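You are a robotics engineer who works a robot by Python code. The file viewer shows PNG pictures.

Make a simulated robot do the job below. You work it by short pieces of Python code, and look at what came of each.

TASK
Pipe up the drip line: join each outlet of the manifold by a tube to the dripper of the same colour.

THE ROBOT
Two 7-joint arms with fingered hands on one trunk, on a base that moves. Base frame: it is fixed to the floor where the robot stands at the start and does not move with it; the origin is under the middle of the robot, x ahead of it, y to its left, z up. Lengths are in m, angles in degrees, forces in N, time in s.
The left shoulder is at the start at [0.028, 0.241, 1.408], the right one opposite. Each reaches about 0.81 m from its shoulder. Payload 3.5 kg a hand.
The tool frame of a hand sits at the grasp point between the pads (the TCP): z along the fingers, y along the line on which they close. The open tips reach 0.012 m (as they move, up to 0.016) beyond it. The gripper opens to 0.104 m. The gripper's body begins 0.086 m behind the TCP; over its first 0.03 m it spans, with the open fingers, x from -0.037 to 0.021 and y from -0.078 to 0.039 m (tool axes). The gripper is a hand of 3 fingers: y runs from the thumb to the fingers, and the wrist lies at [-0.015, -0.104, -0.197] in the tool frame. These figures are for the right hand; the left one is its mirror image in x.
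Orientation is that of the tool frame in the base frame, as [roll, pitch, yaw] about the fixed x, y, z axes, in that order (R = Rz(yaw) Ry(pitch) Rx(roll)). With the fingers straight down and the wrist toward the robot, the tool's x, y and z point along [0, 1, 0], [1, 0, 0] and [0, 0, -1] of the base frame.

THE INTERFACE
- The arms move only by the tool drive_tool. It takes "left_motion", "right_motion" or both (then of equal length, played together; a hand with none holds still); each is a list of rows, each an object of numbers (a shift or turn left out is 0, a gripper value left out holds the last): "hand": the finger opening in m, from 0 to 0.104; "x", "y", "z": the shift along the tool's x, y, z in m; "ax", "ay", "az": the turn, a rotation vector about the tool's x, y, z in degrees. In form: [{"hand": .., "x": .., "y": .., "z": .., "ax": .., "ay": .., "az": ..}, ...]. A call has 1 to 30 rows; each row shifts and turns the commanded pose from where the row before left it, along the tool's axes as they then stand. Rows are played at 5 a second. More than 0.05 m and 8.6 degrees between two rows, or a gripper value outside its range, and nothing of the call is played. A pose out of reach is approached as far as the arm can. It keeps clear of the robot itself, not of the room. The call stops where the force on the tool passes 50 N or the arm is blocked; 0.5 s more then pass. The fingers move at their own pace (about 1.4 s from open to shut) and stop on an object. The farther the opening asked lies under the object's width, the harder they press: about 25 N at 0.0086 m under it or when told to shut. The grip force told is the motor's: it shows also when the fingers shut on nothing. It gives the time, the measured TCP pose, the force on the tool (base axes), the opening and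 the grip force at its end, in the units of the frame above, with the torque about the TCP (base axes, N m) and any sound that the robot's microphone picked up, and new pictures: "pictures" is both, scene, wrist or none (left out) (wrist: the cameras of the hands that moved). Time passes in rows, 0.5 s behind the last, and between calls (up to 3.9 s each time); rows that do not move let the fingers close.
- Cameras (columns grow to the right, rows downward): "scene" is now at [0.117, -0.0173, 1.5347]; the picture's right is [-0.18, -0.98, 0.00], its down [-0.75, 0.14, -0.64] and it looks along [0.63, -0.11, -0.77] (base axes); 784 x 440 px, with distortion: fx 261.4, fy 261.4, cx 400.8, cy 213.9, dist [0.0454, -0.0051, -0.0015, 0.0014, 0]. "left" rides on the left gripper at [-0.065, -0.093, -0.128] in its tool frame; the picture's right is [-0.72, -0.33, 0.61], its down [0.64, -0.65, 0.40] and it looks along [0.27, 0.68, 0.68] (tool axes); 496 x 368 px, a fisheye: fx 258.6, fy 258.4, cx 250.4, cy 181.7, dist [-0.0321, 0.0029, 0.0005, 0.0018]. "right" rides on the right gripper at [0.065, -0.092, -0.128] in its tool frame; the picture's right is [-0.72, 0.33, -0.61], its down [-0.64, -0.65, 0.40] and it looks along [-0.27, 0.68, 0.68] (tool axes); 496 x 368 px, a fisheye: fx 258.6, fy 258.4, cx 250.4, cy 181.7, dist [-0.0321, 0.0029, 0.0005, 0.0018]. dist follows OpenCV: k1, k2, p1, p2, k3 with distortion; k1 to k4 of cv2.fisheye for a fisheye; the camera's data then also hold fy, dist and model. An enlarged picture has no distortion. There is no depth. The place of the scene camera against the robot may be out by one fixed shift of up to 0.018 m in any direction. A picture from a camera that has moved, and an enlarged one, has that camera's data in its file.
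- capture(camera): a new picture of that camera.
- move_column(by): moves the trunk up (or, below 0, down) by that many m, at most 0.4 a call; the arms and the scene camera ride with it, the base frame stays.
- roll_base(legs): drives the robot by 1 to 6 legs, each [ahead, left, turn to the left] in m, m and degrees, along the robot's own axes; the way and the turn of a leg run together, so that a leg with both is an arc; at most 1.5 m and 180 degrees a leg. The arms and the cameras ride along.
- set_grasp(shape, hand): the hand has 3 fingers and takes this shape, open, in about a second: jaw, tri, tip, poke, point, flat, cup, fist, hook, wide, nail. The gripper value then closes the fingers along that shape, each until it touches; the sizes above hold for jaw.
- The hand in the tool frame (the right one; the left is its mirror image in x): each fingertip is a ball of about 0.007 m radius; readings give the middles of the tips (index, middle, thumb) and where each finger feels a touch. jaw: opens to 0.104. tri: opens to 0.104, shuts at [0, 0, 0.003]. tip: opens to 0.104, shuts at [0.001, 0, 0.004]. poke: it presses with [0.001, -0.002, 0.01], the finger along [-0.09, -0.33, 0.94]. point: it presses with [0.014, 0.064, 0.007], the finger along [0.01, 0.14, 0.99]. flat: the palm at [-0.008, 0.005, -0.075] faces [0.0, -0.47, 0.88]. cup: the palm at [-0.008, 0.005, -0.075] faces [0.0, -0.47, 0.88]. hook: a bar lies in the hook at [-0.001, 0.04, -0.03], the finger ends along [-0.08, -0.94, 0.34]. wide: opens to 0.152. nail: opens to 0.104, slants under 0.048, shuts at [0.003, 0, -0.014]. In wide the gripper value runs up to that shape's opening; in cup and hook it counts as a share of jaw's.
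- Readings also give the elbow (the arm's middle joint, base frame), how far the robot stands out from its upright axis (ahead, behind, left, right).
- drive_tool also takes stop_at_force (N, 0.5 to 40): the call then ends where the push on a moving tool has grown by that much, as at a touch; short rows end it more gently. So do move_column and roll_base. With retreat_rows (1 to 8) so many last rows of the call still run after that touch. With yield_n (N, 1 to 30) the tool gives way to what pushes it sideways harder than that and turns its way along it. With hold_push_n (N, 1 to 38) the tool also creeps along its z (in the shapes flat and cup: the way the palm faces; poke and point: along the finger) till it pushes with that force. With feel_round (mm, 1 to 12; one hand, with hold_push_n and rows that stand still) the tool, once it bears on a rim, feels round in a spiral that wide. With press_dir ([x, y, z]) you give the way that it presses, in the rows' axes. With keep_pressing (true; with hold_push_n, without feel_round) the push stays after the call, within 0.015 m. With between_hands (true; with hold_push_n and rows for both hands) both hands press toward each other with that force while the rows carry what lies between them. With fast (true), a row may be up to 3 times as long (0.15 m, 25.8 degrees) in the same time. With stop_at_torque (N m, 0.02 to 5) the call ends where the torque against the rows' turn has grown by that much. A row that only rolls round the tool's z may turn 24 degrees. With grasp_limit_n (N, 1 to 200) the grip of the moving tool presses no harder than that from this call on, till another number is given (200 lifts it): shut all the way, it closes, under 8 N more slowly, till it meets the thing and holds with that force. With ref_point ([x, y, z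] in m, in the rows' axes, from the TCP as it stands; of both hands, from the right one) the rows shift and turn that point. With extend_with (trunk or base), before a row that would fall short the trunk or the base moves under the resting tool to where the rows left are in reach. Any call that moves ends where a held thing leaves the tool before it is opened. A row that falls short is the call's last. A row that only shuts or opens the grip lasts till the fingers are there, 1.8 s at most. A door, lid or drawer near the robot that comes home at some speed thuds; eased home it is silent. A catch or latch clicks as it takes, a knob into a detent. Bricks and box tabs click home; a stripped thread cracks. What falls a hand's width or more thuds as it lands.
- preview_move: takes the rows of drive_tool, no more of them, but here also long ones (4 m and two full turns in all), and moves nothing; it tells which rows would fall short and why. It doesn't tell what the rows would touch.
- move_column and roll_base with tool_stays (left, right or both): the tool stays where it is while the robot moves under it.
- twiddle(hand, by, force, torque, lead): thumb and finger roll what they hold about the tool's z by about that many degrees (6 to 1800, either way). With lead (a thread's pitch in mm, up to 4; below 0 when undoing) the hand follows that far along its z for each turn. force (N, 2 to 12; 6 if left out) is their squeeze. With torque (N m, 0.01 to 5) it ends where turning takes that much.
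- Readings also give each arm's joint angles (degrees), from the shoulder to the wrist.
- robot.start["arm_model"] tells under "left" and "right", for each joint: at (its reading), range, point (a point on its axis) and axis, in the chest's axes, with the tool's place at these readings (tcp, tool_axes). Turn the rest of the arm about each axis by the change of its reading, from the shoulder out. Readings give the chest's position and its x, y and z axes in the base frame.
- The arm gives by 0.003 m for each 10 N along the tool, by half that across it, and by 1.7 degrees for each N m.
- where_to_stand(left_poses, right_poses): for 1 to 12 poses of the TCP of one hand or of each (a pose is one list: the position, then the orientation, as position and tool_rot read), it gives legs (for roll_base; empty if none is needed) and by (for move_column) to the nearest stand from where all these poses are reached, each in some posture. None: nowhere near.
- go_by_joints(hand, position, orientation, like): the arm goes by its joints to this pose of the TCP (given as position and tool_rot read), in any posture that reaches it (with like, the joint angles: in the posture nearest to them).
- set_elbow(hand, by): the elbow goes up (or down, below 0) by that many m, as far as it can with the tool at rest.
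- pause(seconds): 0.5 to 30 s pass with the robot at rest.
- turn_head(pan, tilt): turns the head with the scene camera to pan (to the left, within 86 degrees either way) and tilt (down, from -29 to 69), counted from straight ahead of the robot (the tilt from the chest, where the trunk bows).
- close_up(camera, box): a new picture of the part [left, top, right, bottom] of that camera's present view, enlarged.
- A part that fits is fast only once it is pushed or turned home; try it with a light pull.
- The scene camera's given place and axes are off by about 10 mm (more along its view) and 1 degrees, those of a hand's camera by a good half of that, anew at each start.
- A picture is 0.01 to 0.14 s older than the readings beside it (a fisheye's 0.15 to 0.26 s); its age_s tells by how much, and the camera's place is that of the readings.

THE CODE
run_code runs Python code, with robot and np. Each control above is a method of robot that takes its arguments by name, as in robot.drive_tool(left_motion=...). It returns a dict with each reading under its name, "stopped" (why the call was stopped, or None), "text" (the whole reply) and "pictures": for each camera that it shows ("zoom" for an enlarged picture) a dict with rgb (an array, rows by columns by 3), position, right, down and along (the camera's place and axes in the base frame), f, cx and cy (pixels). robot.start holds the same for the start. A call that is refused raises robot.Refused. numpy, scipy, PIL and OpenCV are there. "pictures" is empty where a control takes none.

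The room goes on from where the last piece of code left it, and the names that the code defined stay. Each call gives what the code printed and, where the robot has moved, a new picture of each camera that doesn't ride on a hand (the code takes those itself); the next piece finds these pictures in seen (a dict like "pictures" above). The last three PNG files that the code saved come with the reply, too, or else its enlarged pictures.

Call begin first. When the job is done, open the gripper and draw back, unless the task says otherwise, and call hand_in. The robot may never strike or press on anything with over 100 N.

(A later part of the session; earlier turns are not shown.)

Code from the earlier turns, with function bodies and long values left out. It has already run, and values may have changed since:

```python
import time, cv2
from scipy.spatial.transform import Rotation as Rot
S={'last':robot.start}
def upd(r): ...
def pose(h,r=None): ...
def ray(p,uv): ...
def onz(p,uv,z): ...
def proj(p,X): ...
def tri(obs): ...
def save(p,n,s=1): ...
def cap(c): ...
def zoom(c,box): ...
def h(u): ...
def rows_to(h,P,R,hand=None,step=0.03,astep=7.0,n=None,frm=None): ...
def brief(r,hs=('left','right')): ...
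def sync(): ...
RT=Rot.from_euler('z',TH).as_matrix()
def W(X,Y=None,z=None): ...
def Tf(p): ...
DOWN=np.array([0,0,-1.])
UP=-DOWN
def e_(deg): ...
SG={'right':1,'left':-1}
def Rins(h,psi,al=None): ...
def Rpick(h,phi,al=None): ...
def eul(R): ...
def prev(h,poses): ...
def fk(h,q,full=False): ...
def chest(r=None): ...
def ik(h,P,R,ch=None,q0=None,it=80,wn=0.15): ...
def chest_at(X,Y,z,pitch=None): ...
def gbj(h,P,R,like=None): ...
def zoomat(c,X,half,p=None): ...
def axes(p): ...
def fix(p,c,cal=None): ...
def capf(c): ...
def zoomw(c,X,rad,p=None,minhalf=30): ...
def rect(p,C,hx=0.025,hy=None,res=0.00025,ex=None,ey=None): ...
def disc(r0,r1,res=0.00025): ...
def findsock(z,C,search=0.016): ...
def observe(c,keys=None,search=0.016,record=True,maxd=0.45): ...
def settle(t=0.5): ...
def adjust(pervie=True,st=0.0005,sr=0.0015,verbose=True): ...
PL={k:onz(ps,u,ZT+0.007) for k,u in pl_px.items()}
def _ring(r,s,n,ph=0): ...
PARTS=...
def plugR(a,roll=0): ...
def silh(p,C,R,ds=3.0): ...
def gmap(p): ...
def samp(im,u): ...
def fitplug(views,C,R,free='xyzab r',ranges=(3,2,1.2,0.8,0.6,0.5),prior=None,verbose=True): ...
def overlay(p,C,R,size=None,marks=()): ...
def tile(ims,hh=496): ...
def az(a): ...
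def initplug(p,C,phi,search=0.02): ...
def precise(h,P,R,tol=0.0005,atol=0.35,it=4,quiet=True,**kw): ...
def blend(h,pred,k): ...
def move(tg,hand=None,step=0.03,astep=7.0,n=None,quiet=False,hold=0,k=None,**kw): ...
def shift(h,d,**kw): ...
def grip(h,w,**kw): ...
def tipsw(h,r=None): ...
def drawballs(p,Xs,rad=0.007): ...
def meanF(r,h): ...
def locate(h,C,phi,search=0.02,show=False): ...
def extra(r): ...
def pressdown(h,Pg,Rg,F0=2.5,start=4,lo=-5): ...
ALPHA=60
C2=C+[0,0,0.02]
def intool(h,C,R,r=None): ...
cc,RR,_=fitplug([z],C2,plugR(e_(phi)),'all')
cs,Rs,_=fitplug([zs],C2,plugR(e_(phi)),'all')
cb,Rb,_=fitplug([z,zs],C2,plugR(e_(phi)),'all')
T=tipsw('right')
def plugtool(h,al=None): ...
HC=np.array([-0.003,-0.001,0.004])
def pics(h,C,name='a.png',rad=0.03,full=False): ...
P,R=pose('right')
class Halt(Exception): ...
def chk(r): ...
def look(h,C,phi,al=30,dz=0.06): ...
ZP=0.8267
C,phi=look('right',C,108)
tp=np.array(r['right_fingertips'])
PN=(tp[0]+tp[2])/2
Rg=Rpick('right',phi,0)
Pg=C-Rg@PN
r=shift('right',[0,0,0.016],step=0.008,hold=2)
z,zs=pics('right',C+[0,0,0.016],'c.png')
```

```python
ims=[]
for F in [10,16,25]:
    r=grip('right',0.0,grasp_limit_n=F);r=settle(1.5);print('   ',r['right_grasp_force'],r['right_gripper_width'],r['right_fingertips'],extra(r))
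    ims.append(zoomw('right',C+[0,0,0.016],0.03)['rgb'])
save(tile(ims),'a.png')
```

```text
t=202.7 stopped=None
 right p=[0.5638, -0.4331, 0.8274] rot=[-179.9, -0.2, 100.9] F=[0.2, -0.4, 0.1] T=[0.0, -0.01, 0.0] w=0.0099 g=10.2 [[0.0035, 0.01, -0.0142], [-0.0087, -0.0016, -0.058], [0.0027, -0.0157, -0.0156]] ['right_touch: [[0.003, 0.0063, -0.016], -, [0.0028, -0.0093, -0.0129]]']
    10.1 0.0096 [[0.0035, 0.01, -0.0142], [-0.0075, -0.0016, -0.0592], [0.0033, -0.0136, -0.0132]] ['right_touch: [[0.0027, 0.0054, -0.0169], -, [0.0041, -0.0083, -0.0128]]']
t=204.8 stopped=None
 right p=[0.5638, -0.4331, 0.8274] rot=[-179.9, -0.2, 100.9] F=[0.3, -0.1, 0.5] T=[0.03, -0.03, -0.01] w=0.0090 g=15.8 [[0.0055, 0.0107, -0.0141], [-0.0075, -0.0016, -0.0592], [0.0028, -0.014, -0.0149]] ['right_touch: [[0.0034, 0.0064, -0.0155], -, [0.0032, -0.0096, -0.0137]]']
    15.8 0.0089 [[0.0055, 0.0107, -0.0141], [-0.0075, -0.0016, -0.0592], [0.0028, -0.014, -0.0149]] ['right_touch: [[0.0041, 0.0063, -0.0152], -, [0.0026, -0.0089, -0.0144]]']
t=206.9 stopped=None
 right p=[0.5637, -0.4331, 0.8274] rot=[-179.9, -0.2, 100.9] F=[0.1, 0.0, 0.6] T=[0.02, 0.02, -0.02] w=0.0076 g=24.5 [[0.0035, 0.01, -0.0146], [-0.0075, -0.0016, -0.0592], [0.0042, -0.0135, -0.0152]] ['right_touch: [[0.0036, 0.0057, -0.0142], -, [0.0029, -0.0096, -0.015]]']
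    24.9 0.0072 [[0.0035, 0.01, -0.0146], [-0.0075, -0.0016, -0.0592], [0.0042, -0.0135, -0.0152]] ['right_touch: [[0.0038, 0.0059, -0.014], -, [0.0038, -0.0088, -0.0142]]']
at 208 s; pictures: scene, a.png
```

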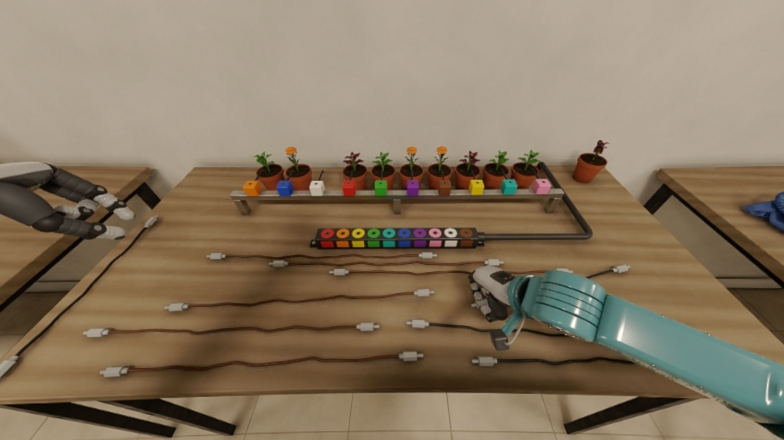

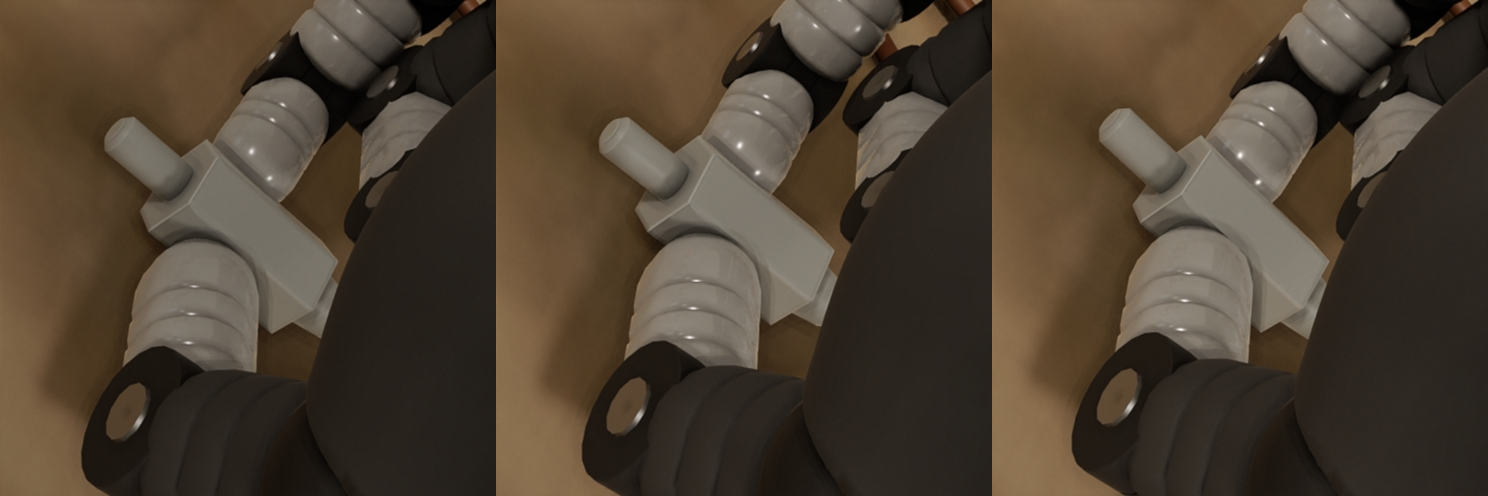

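```python
chk(shift('right',[0,0,-0.0135],step=0.005,hold=1,quiet=True))
r=grip('right',0.028,grasp_limit_n=5);chk(shift('right',[0,0,0.04],step=0.015,quiet=True))
C,phi=look('right',C,106)
PN=np.array([0.002,-0.0008,-0.0145])
ALPHA=45
Rg=Rpick('right',phi);Pg=C-Rg@PN
chk(move({'right':(Pg+[0,0,0.03],Rg)},quiet=True));chk(move({'right':(Pg+[0,0,0.012],Rg)},step=0.01,quiet=True))
pressdown('right',Pg,Rg,start=5)
def pd(h): return [float(x) for x in S['cmd'][h][1].T@DOWN]
r=grip('right',0.0,grasp_limit_n=5,hold_push_n=3,press_dir=pd('right'));sync();print(((tipsw('right')[[0,2],2]-ZP)*1000).round(1))
z,zs=pics('right',C,'a.png')
r=shift('right',[0,0,0.016],step=0.008,hold=1);print(r['right_fingertips'])
z,zs=pics('right',C+[0,0,0.014],'b.png')
for F in [10,25]:
    r=grip('right',0.0,grasp_limit_n=F);r=settle(1.0);print('   ',r['right_grasp_force'],r['right_gripper_width'],r['right_fingertips'],extra(r))
z,zs=pics('right',C+[0,0,0.014],'c.png')
```

```text
t=211.1 stopped=None
 right p=[0.5648, -0.4321, 0.815] rot=[-179.9, -0.2, 100.9] F=[-0.2, 0.1, 0.3] T=[-0.01, -0.02, -0.01] w=0.0294 g=0.1 [[0.001, 0.0213, -0.0134], [-0.0096, -0.0044, -0.048], [0.002, -0.0223, -0.0161]] []
plug [ 0.5508 -0.149   0.8267] 105.0 [(np.float64(0.58), 132)] init ok
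pressed at 5 [ 0.75 -0.41  2.67] [None, [-0.013, -0.0002, -0.0249], None] [4.7 7.1]
t=218.3 stopped=None
 right p=[0.5625, -0.4213, 0.8208] rot=[179.8, -45.0, 99.4] F=[-0.1, -0.5, 0.5] T=[-0.01, 0.05, -0.02] w=0.0084 g=2.9 [[0.003, 0.0111, -0.0128], [-0.0092, -0.003, -0.0531], [0.0023, -0.0142, -0.0144]] ['right_touch: [[0.0038, 0.0055, -0.0082], -, [0.0027, -0.0106, -0.0087]]']
[5.3 5.9]
t=219.3 stopped=None
 right p=[0.5627, -0.4206, 0.8356] rot=[179.7, -45.1, 99.3] F=[-0.2, 1.0, -0.1] T=[-0.05, 0.02, 0.01] w=0.0082 g=2.9 err [ 0.2  0.7 -1.2] ['right_touch: [[0.0038, 0.0054, -0.0064], -, [0.0024, -0.0104, -0.0084]]']
[[0.003, 0.0111, -0.0128], [-0.009, -0.003, -0.0531], [0.0023, -0.0142, -0.0144]]
t=219.9 stopped=None
 right p=[0.5627, -0.4204, 0.8355] rot=[179.8, -45.1, 99.4] F=[0.7, 0.3, 0.0] T=[-0.01, 0.02, 0.02] w=0.0082 g=4.4 [[0.003, 0.0111, -0.0128], [-0.009, -0.0028, -0.0546], [0.0023, -0.0142, -0.0144]] ['right_touch: [[0.004, 0.0064, -0.0064], -, [0.0031, -0.0103, -0.0082]]']
    4.3 0.0083 [[0.0036, 0.0113, -0.013], [-0.009, -0.0028, -0.0546], [0.0023, -0.0142, -0.0144]] ['right_touch: [[0.0041, 0.0062, -0.0073], -, [0.0033, -0.0103, -0.0084]]']
t=221.6 stopped=None
 right p=[0.5626, -0.4204, 0.8354] rot=[179.8, -45.1, 99.4] F=[0.3, 0.1, 0.0] T=[-0.04, -0.01, 0.0] w=0.0067 g=11.6 [[0.0042, 0.0096, -0.013], [-0.0087, -0.0028, -0.0581], [0.0016, -0.0151, -0.015]] ['right_touch: [[0.0047, 0.0054, -0.0071], -, [0.0024, -0.0095, -0.0068]]']
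    10.7 0.0063 [[0.0042, 0.0096, -0.013], [-0.0087, -0.0028, -0.0581], [0.0016, -0.0151, -0.015]] ['right_touch: [[0.006, 0.0049, -0.008], -, [0.0028, -0.0102, -0.0068]]']
at 223 s; pictures: scene, a.png, b.png, c.png
```

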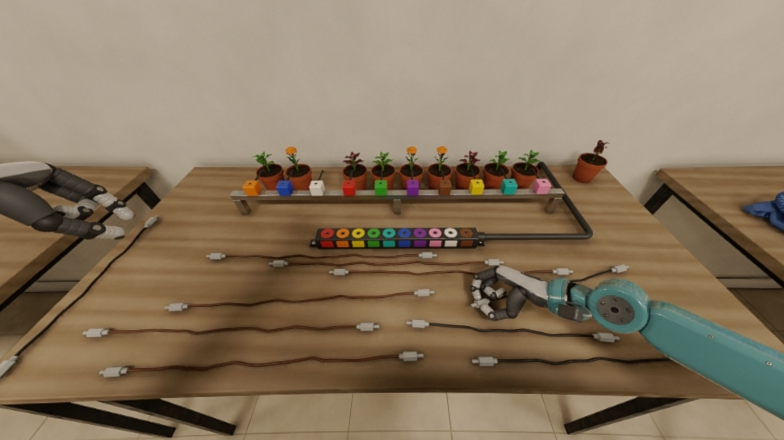

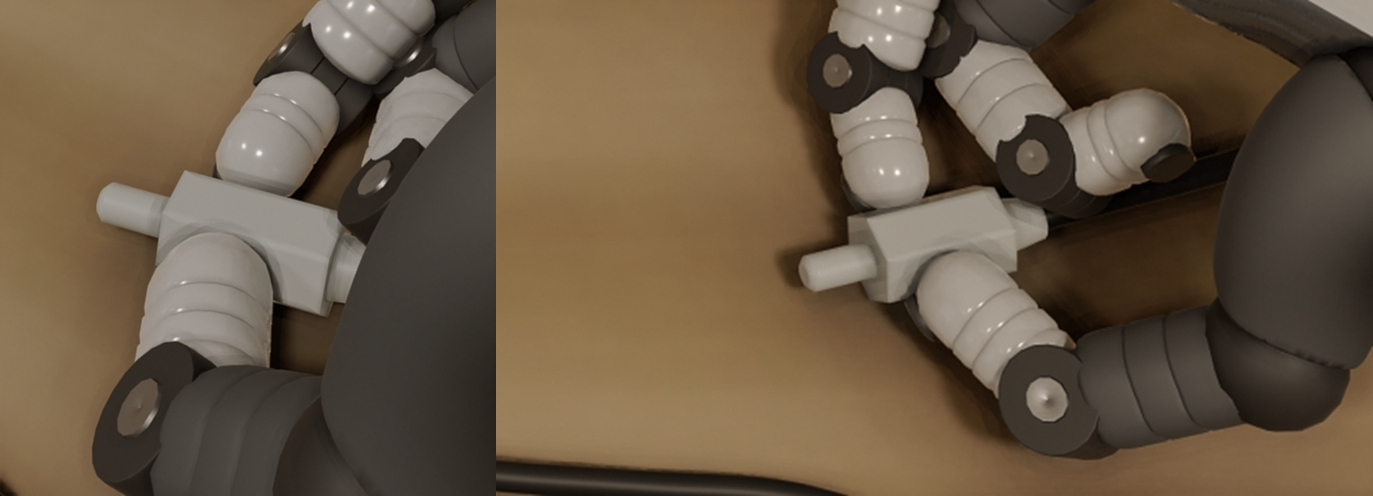

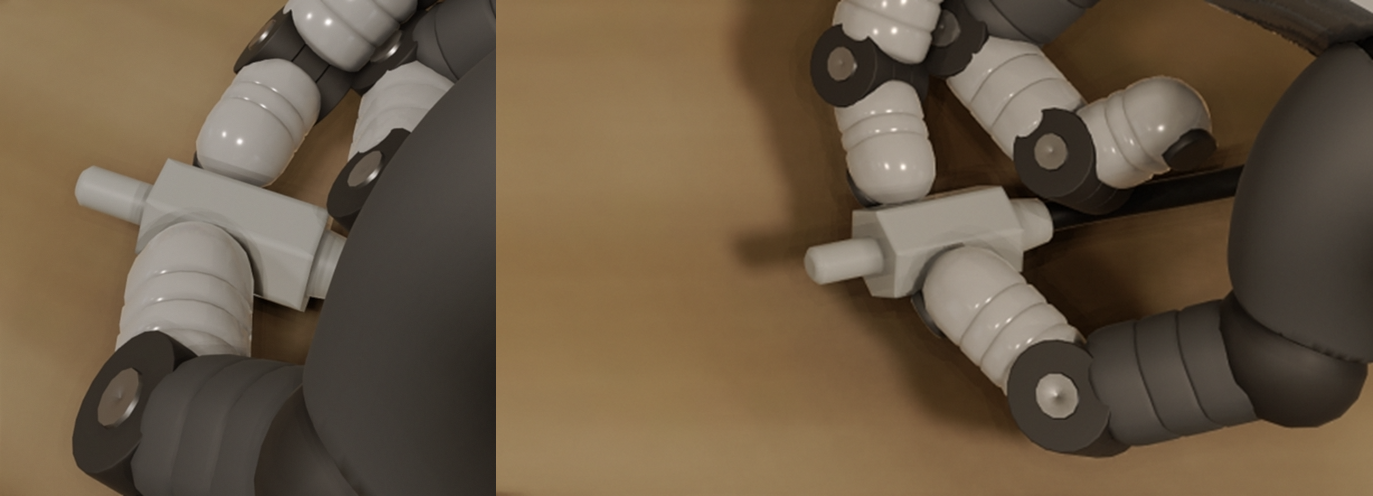

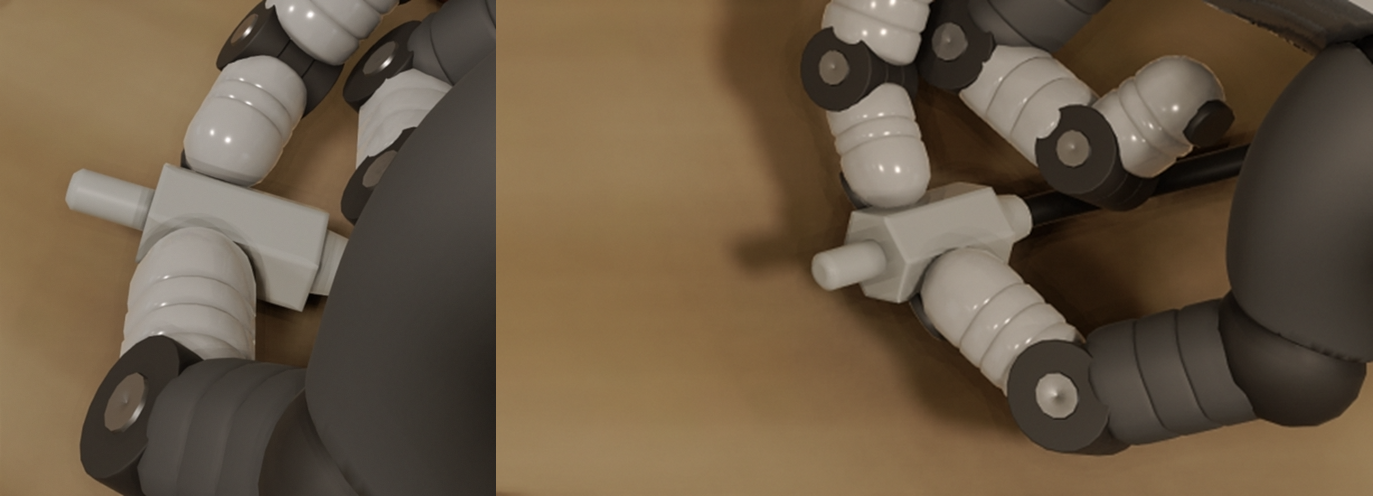

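```python
chk(shift('right',[0,0,-0.013],step=0.005,hold=1,quiet=True))
r=grip('right',0.028,grasp_limit_n=5);chk(shift('right',[0,0,0.05],step=0.015,quiet=True))
# config A: tip away from the camera side
def RpickA(h,phi,al=None): return Rpick(h,phi+180,-(ALPHA if al is None else al))
def RinsA(h,psi,al=None):
    a=np.radians(ALPHA if al is None else al);e=e_(psi)
    z=np.cos(a)*e+np.sin(a)*DOWN; x=-SG[h]*(np.cos(a)*DOWN-np.sin(a)*e)
    return np.stack([x,np.cross(z,x),z],1)
def lookA(h,C,phi,al=10,dz=0.06):
    Rg=RpickA(h,phi,al);P=np.r_[C[:2],ZP+dz]+e_(phi)*0.03+Rg[:,1]*0.025
    chk(move({h:(P,Rg)},hold=2,quiet=True));return locate(h,C,phi)
C,phi=lookA('right',PL['k1R'],-75);print(S['last']['right_joint angles'])
Rg=RpickA('right',phi);Pg=C-Rg@PN
print(prev('right',[(Pg+[0,0,0.03],Rg),(Pg,Rg)]))
print(ik('right',Pg,Rg))
save(S['ov'],'a.png')
```

```text
t=225.3 stopped=None
 right p=[0.5628, -0.4222, 0.823] rot=[179.8, -45.1, 99.4] F=[0.6, 1.0, -0.6] T=[-0.01, 0.0, 0.02] w=0.0281 g=0.0 [[0.0018, 0.0215, -0.0128], [-0.0094, -0.0035, -0.0481], [0.0021, -0.0218, -0.0152]] []
plug [ 0.6381 -0.4824  0.8267] -75.7 [(np.float64(0.7), 155)] init ok
[43.8, 67.9, -40.5, 80.6, 70.5, -47.5, -12.8]
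every row is in reach
right fingertips at the last pose, as now bent (base frame): [[0.64, -0.768, 0.824], [0.612, -0.755, 0.856], [0.596, -0.773, 0.826]]
(array([ 23.5242,  60.1425, -40.0324,  97.4552,  -0.021 , -53.2132,  23.7843]), np.float64(1.3279260623494874e-16), np.float64(46.544804263043616), array([ 0.241 , -0.7429,  1.0538]))
at 230 s; pictures: scene, a.png
```

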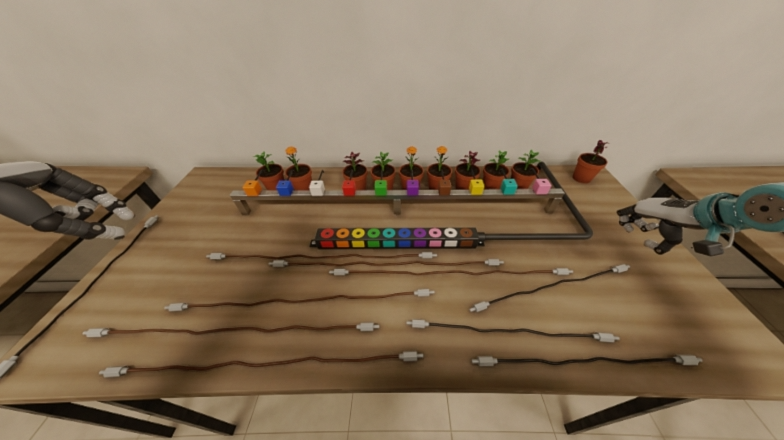

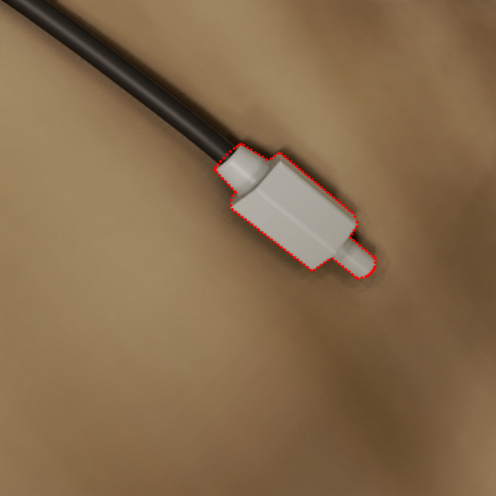

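```python
Pg=C-e_(phi)*0.001-Rg@PN
chk(move({'right':(Pg+[0,0,0.04],Rg)},quiet=True));chk(move({'right':(Pg+[0,0,0.014],Rg)},step=0.01,quiet=True,stop_at_force=3))
pressdown('right',Pg,Rg,start=6)
r=grip('right',0.0,grasp_limit_n=5,hold_push_n=3,press_dir=pd('right'));sync();print(((tipsw('right')[[0,2],2]-ZP)*1000).round(1))
z,zs=pics('right',C,'a.png')
r=chk(shift('right',[0,0,0.016],step=0.008,hold=1));print(r['right_fingertips'])
z,zs=pics('right',C+[0,0,0.014],'b.png')
for F in [10,25]:
    r=grip('right',0.0,grasp_limit_n=F);r=settle(1.0);print('   ',r['right_grasp_force'],r['right_gripper_width'],r['right_fingertips'],extra(r))
z,zs=pics('right',C+[0,0,0.014],'c.png')
```

```text
pressed at 0.7 [-0.05 -0.14  2.82] [[0.0058, 0.017, -0.0071], None, [0.0072, -0.0161, -0.0086]] [-0.4  0. ]
t=238.4 stopped=None
 right p=[0.6199, -0.779, 0.8182] rot=[179.7, 44.9, 98.5] F=[1.6, -0.1, 4.8] T=[0.07, -0.03, 0.0] w=0.0140 g=1.5 [[0.0026, 0.0126, -0.0132], [-0.0096, -0.0041, -0.047], [0.0016, -0.0158, -0.0152]] ['right_touch: [[0.0057, 0.0076, -0.0082], -, [0.0043, -0.0094, -0.0144]]']
[-0.9  1.1]
t=239.4 stopped=None
 right p=[0.6194, -0.7812, 0.8349] rot=[179.9, 44.9, 98.7] F=[0.2, -0.7, -1.1] T=[-0.03, -0.03, -0.01] w=0.0111 g=3.2 err [-0.5 -2.2  0.7] ['right_touch: [[0.0037, 0.007, -0.0129], -, [0.0028, -0.0091, -0.0123]]']
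[[0.0027, 0.0121, -0.0136], [-0.0093, -0.0032, -0.0528], [0.0034, -0.0155, -0.0147]]
t=240.0 stopped=None
 right p=[0.6195, -0.7811, 0.8346] rot=[179.9, 44.9, 98.7] F=[0.6, -0.3, 0.6] T=[0.03, -0.05, 0.02] w=0.0097 g=4.7 [[0.0038, 0.0111, -0.013], [-0.0087, -0.003, -0.0551], [0.0034, -0.0155, -0.0147]] ['right_touch: [[0.0028, 0.0053, -0.012], -, [0.0031, -0.0088, -0.0108]]']
    4.1 0.0097 [[0.0038, 0.0111, -0.013], [-0.0092, -0.0031, -0.0558], [0.0034, -0.0155, -0.0147]] ['right_touch: [[0.003, 0.0061, -0.0123], -, [0.0029, -0.0092, -0.0112]]']
t=241.8 stopped=None
 right p=[0.6195, -0.781, 0.8345] rot=[179.9, 44.9, 98.7] F=[-0.3, -0.2, 0.0] T=[0.0, -0.02, -0.05] w=0.0085 g=11.1 [[0.0031, 0.0106, -0.0136], [-0.0092, -0.0035, -0.0582], [0.0016, -0.0151, -0.0146]] ['right_touch: [[0.0009, 0.0059, -0.0108], -, [-0.0005, -0.0091, -0.0103]]']
    11.4 0.0085 [[0.0031, 0.0106, -0.0136], [-0.0079, -0.0028, -0.0586], [0.0016, -0.0151, -0.0146]] ['right_touch: [[0.0007, 0.0055, -0.0103], -, [-0.0002, -0.0079, -0.0093]]']
at 243 s; pictures: scene, a.png, b.png, c.png
```

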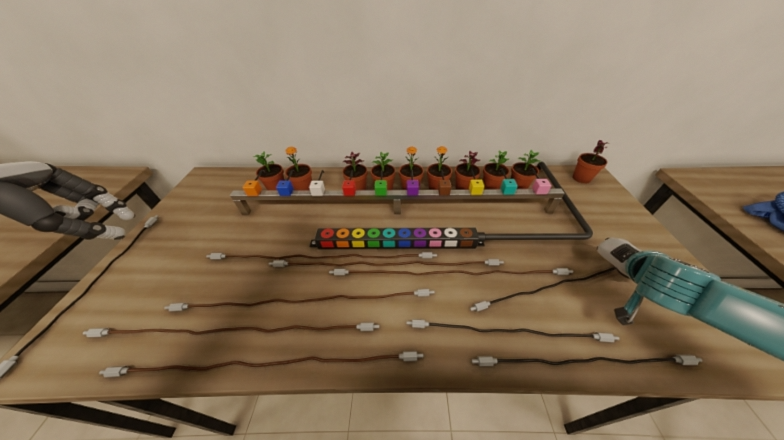

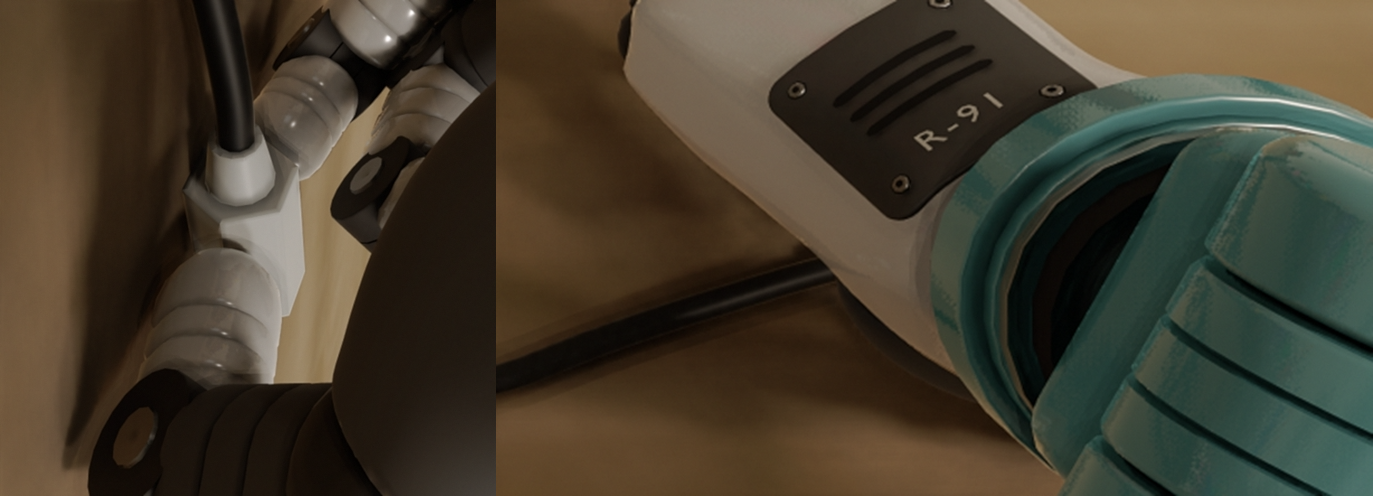

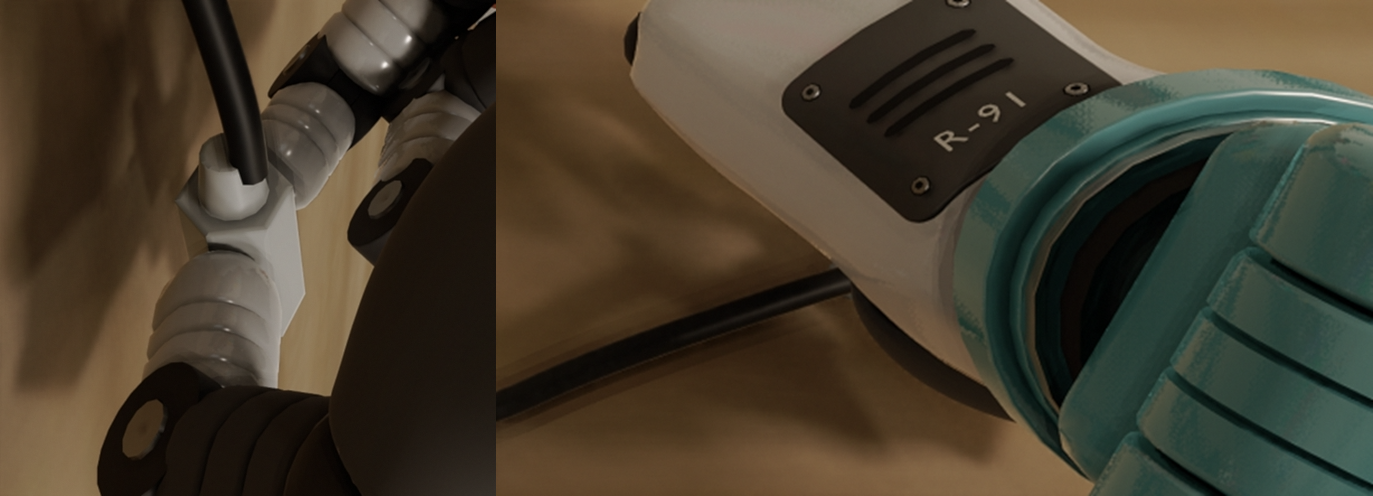

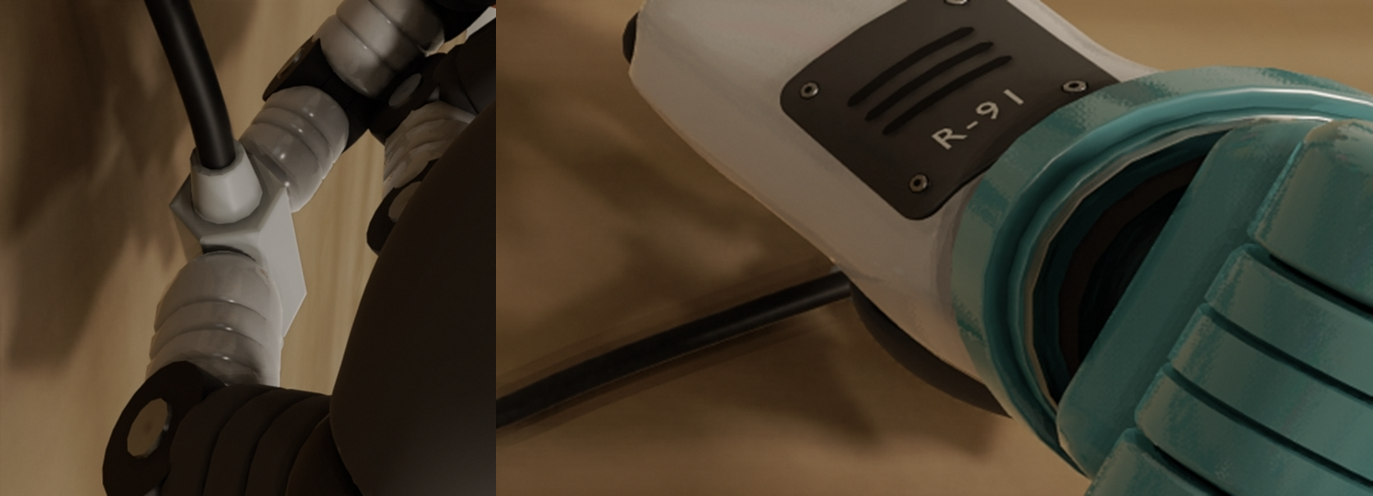

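```python
def pinch(h): P,R=S['cmd'][h];return P+R@PNH(h)
def PNH(h): return PN*np.array([SG[h],1,1])
def mv(h,X,R,**kw):
    kw.setdefault('quiet',True);return chk(move({h:(np.array(X)-R@PNH(h),R)},**kw))
X=pinch('right')
r=mv('right',X+RT@np.array([-0.01,0.04,0.06]),Rg,step=0.015)
r=mv('right',W(0.62,-0.36,0.95),RinsA('right',70),astep=5,hold=2,quiet=False);print(r['right_joint angles'],Tf(r['right_elbow']))
z,zs=pics('right',pinch('right'))
save(zoomw('scene',pinch('right'),0.16),'b.png')
```

```text
t=248.8 stopped=None
 right p=[0.6164, -0.6418, 0.9373] rot=[-179.4, -44.8, 63.9] F=[-0.4, 0.4, -0.8] T=[-0.01, -0.02, 0.0] w=0.0081 g=11.3 err [-0.1 -1.6 -1. ] ['right_touch: [[0.001, 0.0062, -0.0115], -, [0.002, -0.0091, -0.0107]]']
[12.5, 82.9, -26.9, 108.9, 76.0, -17.0, 58.9] [ 0.2259 -0.5363  1.1615]
at 249 s; pictures: scene, a.png, b.png
```

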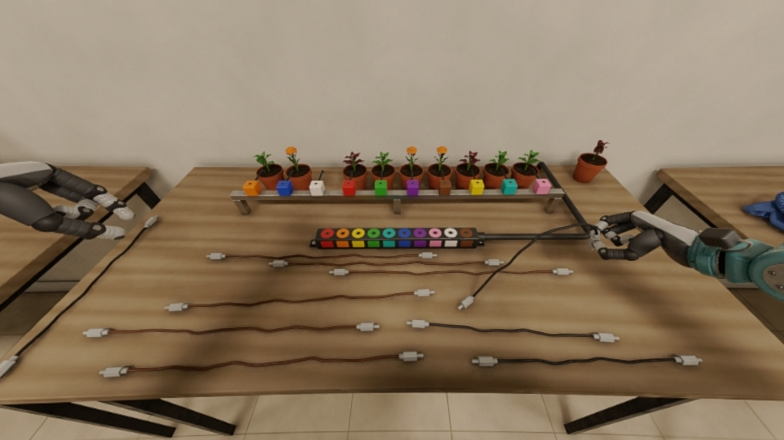

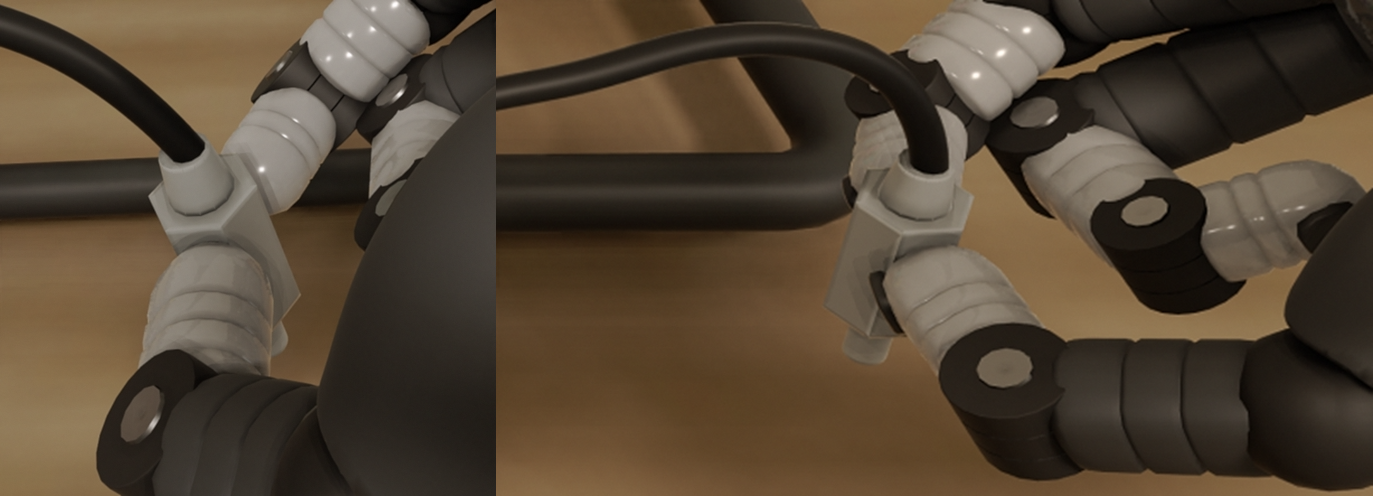

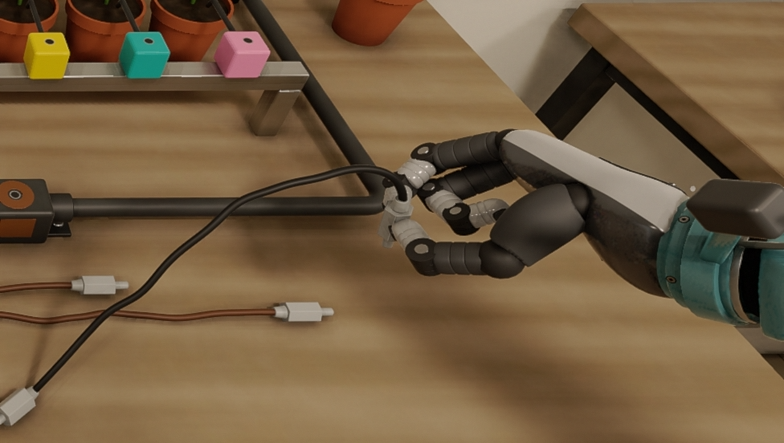

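```python
CT={}
for h_ in ['left','right']:
    p=capf(h_);P,R=pose(h_);CT[h_]=(R.T@(p['position']-P),R.T@axes(p));print(CT[h_])
def handpts(h,P,R):
    s=SG[h];pts=np.array([[0,0,0,.015],[0,.03,-.02,.012],[0,-.03,-.02,.012],[-.005*s,.0,-.09,.04],[-.015*s,-.06,-.14,.045],[-.015*s,-.104,-.197,.05],[.065*s,-.092,-.135,.025]])
    return P+pts[:,:3]@R.T,pts[:,3]
def viewpose(h,X,azim,elev,dist=0.24,zmin=0.89,verbose=True,pix=(375,150)):
    """camera stands at azim/elev as seen from X"""
    cp=X+dist*(np.cos(np.radians(elev))*e_(azim)+np.sin(np.radians(elev))*UP);v=(X-cp)/dist
    u=np.array([(pix[0]-250.4)*-SG[h],pix[1]-181.7])/258.6;th=np.linalg.norm(u);dc=np.r_[np.sin(th)*u/th,np.cos(th)];dt=CT[h][1]@dc
    R0=Rot.align_vectors([v],[dt])[0].as_matrix();best=[]
    for a in range(0,360,15):
        R=Rot.from_rotvec(v*np.radians(a)).as_matrix()@R0;P=cp-R@CT[h][0];pts,rad=handpts(h,P,R);T=Tf(pts)
        if (pts[:,2]-rad<np.where(T[:,0]+rad>0.80,1.04,np.where(T[:,0]+rad>0.69,zmin+0.04,zmin))).any(): continue
        q,e,m,el=ik(h,P,R,it=40)
        if e<1e-3 and el[2]>0.97: best.append((min(m,35)-0.15*np.degrees(Rot.from_matrix(pose(h)[1].T@R).magnitude()),a,m,P,R,q))
    best.sort(key=lambda b:-b[0])
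    if not best: raise Halt('no view pose')
    if verbose: print('view',Tf(best[0][3]),eul(best[0][4]).round(0),best[0][5].round(0),'margin',round(best[0][2]))
    return best[0][3],best[0][4]
r=mv('right',W(0.64,-0.20,0.94),RinsA('right',60),step=0.02,hold=1,quiet=False)
X=pinch('right')
P,R=viewpose('left',X,125,20);print(prev('left',[(P,R)]))
```

```text
(array([-0.067 , -0.0905, -0.1237]), array([[-0.7196,  0.6395,  0.2705],
       [-0.327 , -0.6558,  0.6804],
       [ 0.6125,  0.4012,  0.6811]]))
(array([ 0.0602, -0.0869, -0.1255]), array([[-0.7139, -0.6435, -0.2762],
       [ 0.3227, -0.6524,  0.6858],
       [-0.6214,  0.4004,  0.6734]]))
t=251.2 stopped=None
 right p=[0.654, -0.482, 0.9295] rot=[179.7, -45.0, 54.7] F=[0.1, 0.3, 0.3] T=[-0.03, 0.0, 0.0] w=0.0078 g=11.2 err [0.8 1.8 1.2] ['right_touch: [[0.001, 0.006, -0.0106], -, [0.0026, -0.0088, -0.01]]']
view [ 0.65   -0.0624  0.9433] [149.  22.  50.] [ 42.  19. -54. 105.  17. -42.  48.] margin 39
every row is in reach
left fingertips at the last pose, as now bent (base frame): [[0.684, -0.365, 0.949], [0.664, -0.32, 0.975], [0.657, -0.35, 0.932]]
at 252 s; pictures: scene
```

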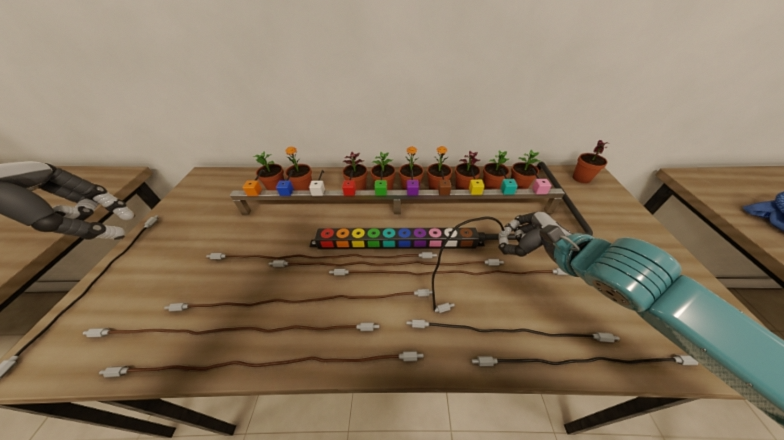

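```python
P,R=viewpose('left',X,120,20,dist=0.31)
chk(move({'left':(P,R)},hold=3,quiet=True));print(S['last']['left_joint angles'])
zl=zoomw('left',X,0.035,minhalf=25);zr=zoomw('right',X,0.035);zs=zoomw('scene',X,0.035,minhalf=20)
save(tile([zl['rgb'],zr['rgb'],zs['rgb']]),'a.png');save(cap('left'),'b.png',1.5)
```

```text
view [ 0.6121 -0.0067  0.9439] [157.  38.  55.] [ 35.  29. -46. 114.  34. -43.  50.] margin 30
[32.2, 26.5, -41.7, 114.0, 35.5, -45.4, 44.8]
at 256 s; pictures: scene, a.png, b.png
```

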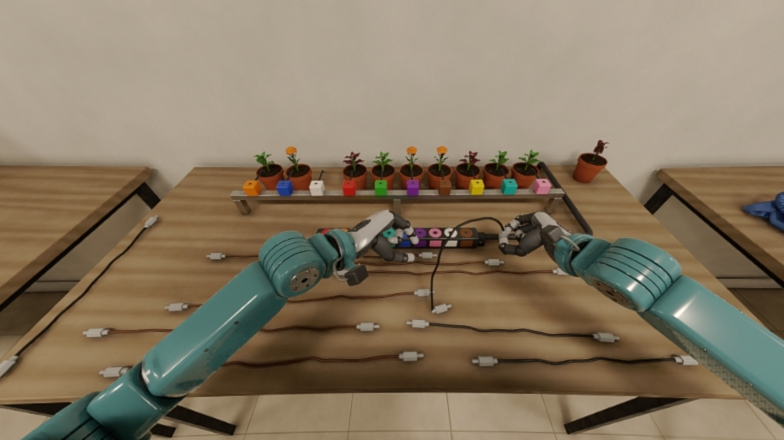

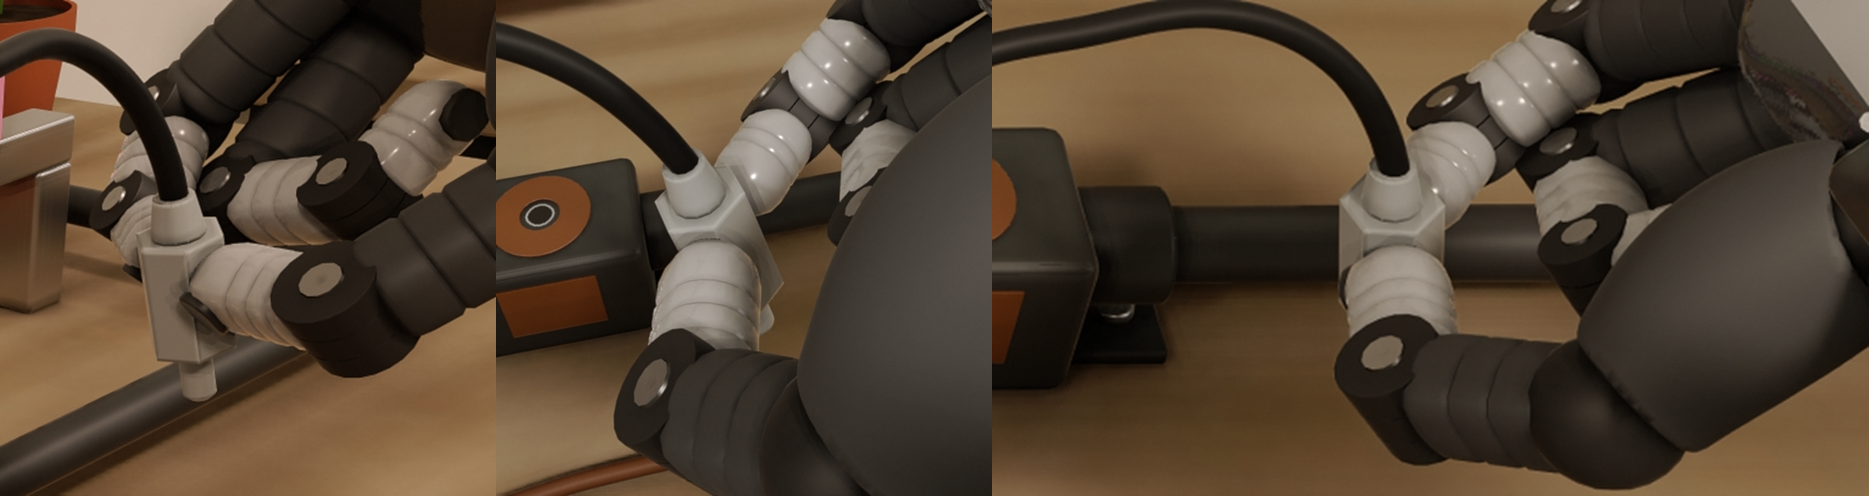

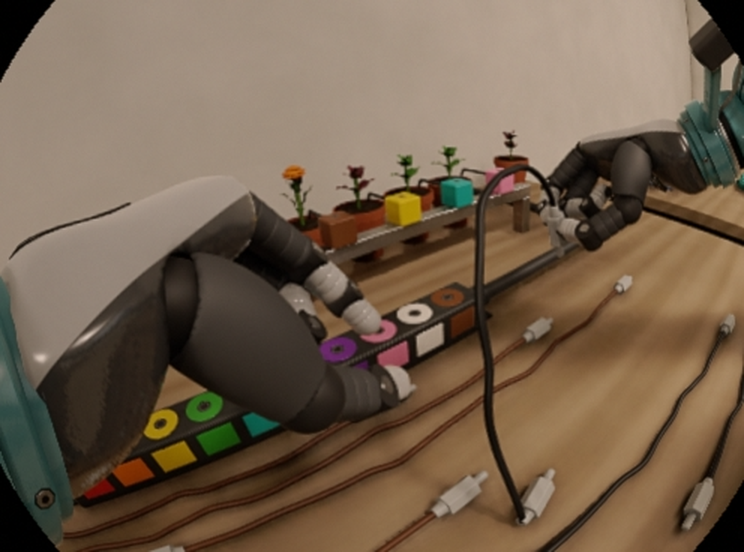

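```python
from scipy.optimize import minimize
def edges3d(cam):
    """visible model edges (plug frame) for a camera at cam (plug frame): points, tangents, weights, inward vectors"""
    P=[];T=[];Wt=[];I=[]
    def seg(a,b,w,inn,ds=0.001):
        L=np.linalg.norm(b-a);k=max(1,int(round(L/ds)));t=(np.arange(k)+.5)/k
        P.append(a+t[:,None]*(b-a));T.append(np.tile((b-a)/L,(k,1)));Wt.append(np.full(k,w*L/k/0.001));I.append(np.tile(inn,(k,1)))
    F=PARTS[0][:6];B=PARTS[0][6:];an=(np.arange(6)+.5)*np.pi/3;N=np.c_[np.zeros(6),np.cos(an),np.sin(an)]
    vis=N@cam>0.007;fv=cam[0]>0.012;bv=cam[0]<-0.012
    for i in range(6):
        j=(i+1)%6
        if vis[i] or vis[i-1]: seg(F[i],B[i],0.6 if vis[i] and vis[i-1] else 1.0,np.r_[0,-F[i][1:]]/0.00808)
        if vis[i] or fv: seg(F[i],F[j],0.6 if vis[i] and fv else 1.0,np.array([-1.,0,0]) if vis[i] else -N[i])
        if vis[i] or bv: seg(B[i],B[j],0.6 if vis[i] and bv else 1.0,np.array([1.,0,0]) if vis[i] else -N[i])
    nh=sum(len(p) for p in P)
    th=np.arctan2(cam[2],cam[1]);rv=lambda a:np.array([0,np.cos(a),np.sin(a)]);ex=np.array([1.,0,0])
    for s in (1,-1):
        d=rv(th+s*np.pi/2)
        seg(0.012*ex+0.003*d,0.0228*ex+0.003*d,1.5,-d);seg(-0.012*ex+0.0048*d,-0.020*ex+0.0038*d,1.0,-d)
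    def arc(x,r,a0,w,inn):
        aa=np.linspace(-1,1,9)*np.pi*0.45+a0
        for a,b in zip(aa[:-1],aa[1:]): seg(x*ex+r*rv(a),x*ex+r*rv(b),w,inn*ex if inn else -rv((a+b)/2))
    el=abs(cam[0])/np.linalg.norm(cam)
    if cam[0]<0: arc(0.024 if el<0.7 else 0.0228,0.0019 if el<0.7 else 0.003,th,2.0,-1)
    else: arc(0.024 if el<0.7 else 0.0228,0.0019 if el<0.7 else 0.003,th+np.pi,2.0,-1)
    if bv: arc(-0.012,0.0048,th,0.6,-1);arc(-0.020,0.0038,th,0.5,1)
    P=np.vstack(P);T=np.vstack(T);Wt=np.concatenate(Wt);I=np.vstack(I)
    # hide what the hex body covers
    D=cam-P;NN=np.vstack([N,ex,-ex]);dd=np.r_[np.full(6,0.007),0.012,0.012]-1e-4
    den=D@NN.T;num=dd-P@NN.T
    with np.errstate(divide='ignore',invalid='ignore'):
        t=num/den;t0=np.where(den<0,t,-np.inf).max(1);t1=np.where(den>0,t,np.inf).min(1)
    ok=~((t0<t1)&(t1>0));ok[:nh]=True
    return P[ok],T[ok],Wt[ok],I[ok]
def prep(p):
    if 'gx' not in p:
        f=p['rgb'].astype(np.float32);m=np.log(f.min(2)+25)
        p['gx']={};p['gy']={}
        for s in (0.9,2.0):
            b=cv2.GaussianBlur(m,(0,0),s);p['gx'][s]=cv2.Sobel(b,-1,1,0)/8*s*2.5;p['gy'][s]=cv2.Sobel(b,-1,0,1)/8*s*2.5
        b=cv2.GaussianBlur(f,(0,0),0.8);mx=b.max(2);mn=b.min(2);p['pl']=np.clip((0.40-(mx-mn)/(mx+1))/0.12,0,1)*np.clip((mn-42)/22,0,1)
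    return p
def pz(p,X):
    v=X-p['position'];z=v@p['along'];return np.stack([v@p['right']/z*p['f']+p['cx'],v@p['down']/z*p['f']+p['cy']],-1)
def model2d(p,C,R):
    P,T,Wt,I=edges3d(R.T@(p['position']-C));X=C+P@R.T;u=pz(p,X);t=pz(p,X+T@R.T*1e-4)-u;ui=pz(p,X+I@R.T*0.0008)
    L=np.linalg.norm(t,axis=1);ppm=p['f']/((C-p['position'])@p['along'])/1000;t/=L[:,None]
    return u,np.c_[-t[:,1],t[:,0]],Wt*L/(0.1*ppm),ui,ppm
def score2d(p,m,offs,s):
    u,n,w,ui,ppm=m;U=(u[None]+offs[:,None]).astype(np.float32);UI=(ui[None]+offs[:,None]).astype(np.float32)
    rm=lambda im,U:cv2.remap(im,U[...,0],U[...,1],cv2.INTER_LINEAR)
    gx=rm(p['gx'][s],U);gy=rm(p['gy'][s],U);a=np.abs(gx*n[:,0]+gy*n[:,1]);b=np.abs(gy*n[:,0]-gx*n[:,1])
    g=np.maximum(0,a-1.5*b);return ((g/(g+0.10))*rm(p['pl'],UI))@w
def bestoff(p,m,rng,s,step,c=(0,0)):
    k=np.arange(-rng,rng+1e-6,step);offs=np.stack(np.meshgrid(k,k),-1).reshape(-1,2)*m[4]+c;sc=score2d(p,m,offs,s);j=sc.argmax();return sc[j]-0.0*m[2].sum(),offs[j]
def fithand(views,C,R0,ra=24,rb=8,rng=5,rolls=(-22.5,-15,-7.5,0,7.5,15,22.5,30),verbose=True):
    """R0: plug axes guess (x axis, y = pinch line)"""
    views=[prep(p) for p in views];rot=lambda x:R0@Rot.from_euler('YZX',x,degrees=True).as_matrix()
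    res=[]
    for a in np.arange(-ra,ra+1,6):
        for b in np.arange(-rb,rb+1,8) if rb>=8 else [0]:
            for ro in rolls[::2] if len(rolls)>4 else rolls:
                o=[bestoff(p,model2d(p,C,rot([a,b,ro])),rng,2.0,0.6) for p in views];res.append((sum(v[0] for v in o),[a,b,ro],[v[1] for v in o]))
    res.sort(key=lambda v:-v[0]);out=[]
    for s0,x0,o0 in res[:4]:
        x=np.array(x0,float);o=list(o0)
        for sg,rn,st,sz in ((2.0,1.0,0.25,4),(0.9,0.5,0.1,1.5)):
            f=lambda y:-sum(bestoff(p,model2d(p,C,rot(y)),rn,sg,st,c)[0] for p,c in zip(views,o))
            so=minimize(f,x,method='Nelder-Mead',options=dict(initial_simplex=np.vstack([x,x+np.diag([sz,sz,2*sz])]),xatol=0.2,fatol=0.05,maxfev=70));x=so.x
            oo=[bestoff(p,model2d(p,C,rot(x)),rn,sg,st,c) for p,c in zip(views,o)];o=[v[1] for v in oo]
        out.append((-so.fun,x,o,[v[0] for v in oo]))
    out.sort(key=lambda v:-v[0]);s,x,o,ss=out[0];R=rot(x)
    Cn,e=tri([(p,pz(p,C)+c) for p,c in zip(views,o)]) if len(views)>1 else (C,[0])
    ims=[]
    for p,c in zip(views,o):
        im=p['rgb'].copy()
        for u in model2d(p,C,R)[0]+c: cv2.circle(im,(int(round(u[0]*4)),int(round(u[1]*4))),4,(255,0,0),-1,cv2.LINE_AA,2)
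        u=(pz(p,C)+c).astype(int);hh=int(32*model2d(p,C,R)[4]);ims.append(im[max(0,u[1]-hh):u[1]+hh,max(0,u[0]-hh):u[0]+hh])
    S['ovs']=ims;S['uv']=[pz(p,C)+c for p,c in zip(views,o)]
    if verbose: print('handfit',x.round(1),'scores',np.round(ss,0),'alts',[(round(v[0]),v[1].round(0).tolist()) for v in out[1:]],'ray miss mm',(np.array(e)*1000).round(1))
    return Cn,R
def plugtoolA(h,al):
    a=np.radians(al);ax=np.array([-SG[h]*np.cos(a),0,np.sin(a)]);y=np.array([0,1.,0]);return np.stack([ax,y,np.cross(ax,y)],1)
t0=time.time()
P,Rt=pose('right')
Cp,Rp=fithand([zl,zr,zs],P+Rt@PN+e_(60)*0.003,Rt@plugtoolA('right',38));print(time.time()-t0)
a,b=intool('right',Cp,Rp);print(a*1000,b[:,0],'alpha',np.degrees(np.arcsin(b[2,0])),'world axis',Rp[:,0]@RT)
save(tile(S['ovs']),'a.png')
```

```text
handfit [-7.1  0.3 21.4] scores [49. 42. 43.] alts [(134, [-7.0, 0.0, 21.0]), (134, [-7.0, 0.0, 22.0]), (120, [-9.0, -3.0, 19.0])] ray miss mm [1.4 1.2 0.6]
6.836246967315674
[ 1.6572 -0.6758 -7.8285] [-0.858   0.0047  0.5136] alpha 30.900698882236423 world axis [-0.1139 -0.2155 -0.9698]
at 256 s; pictures: a.png
```

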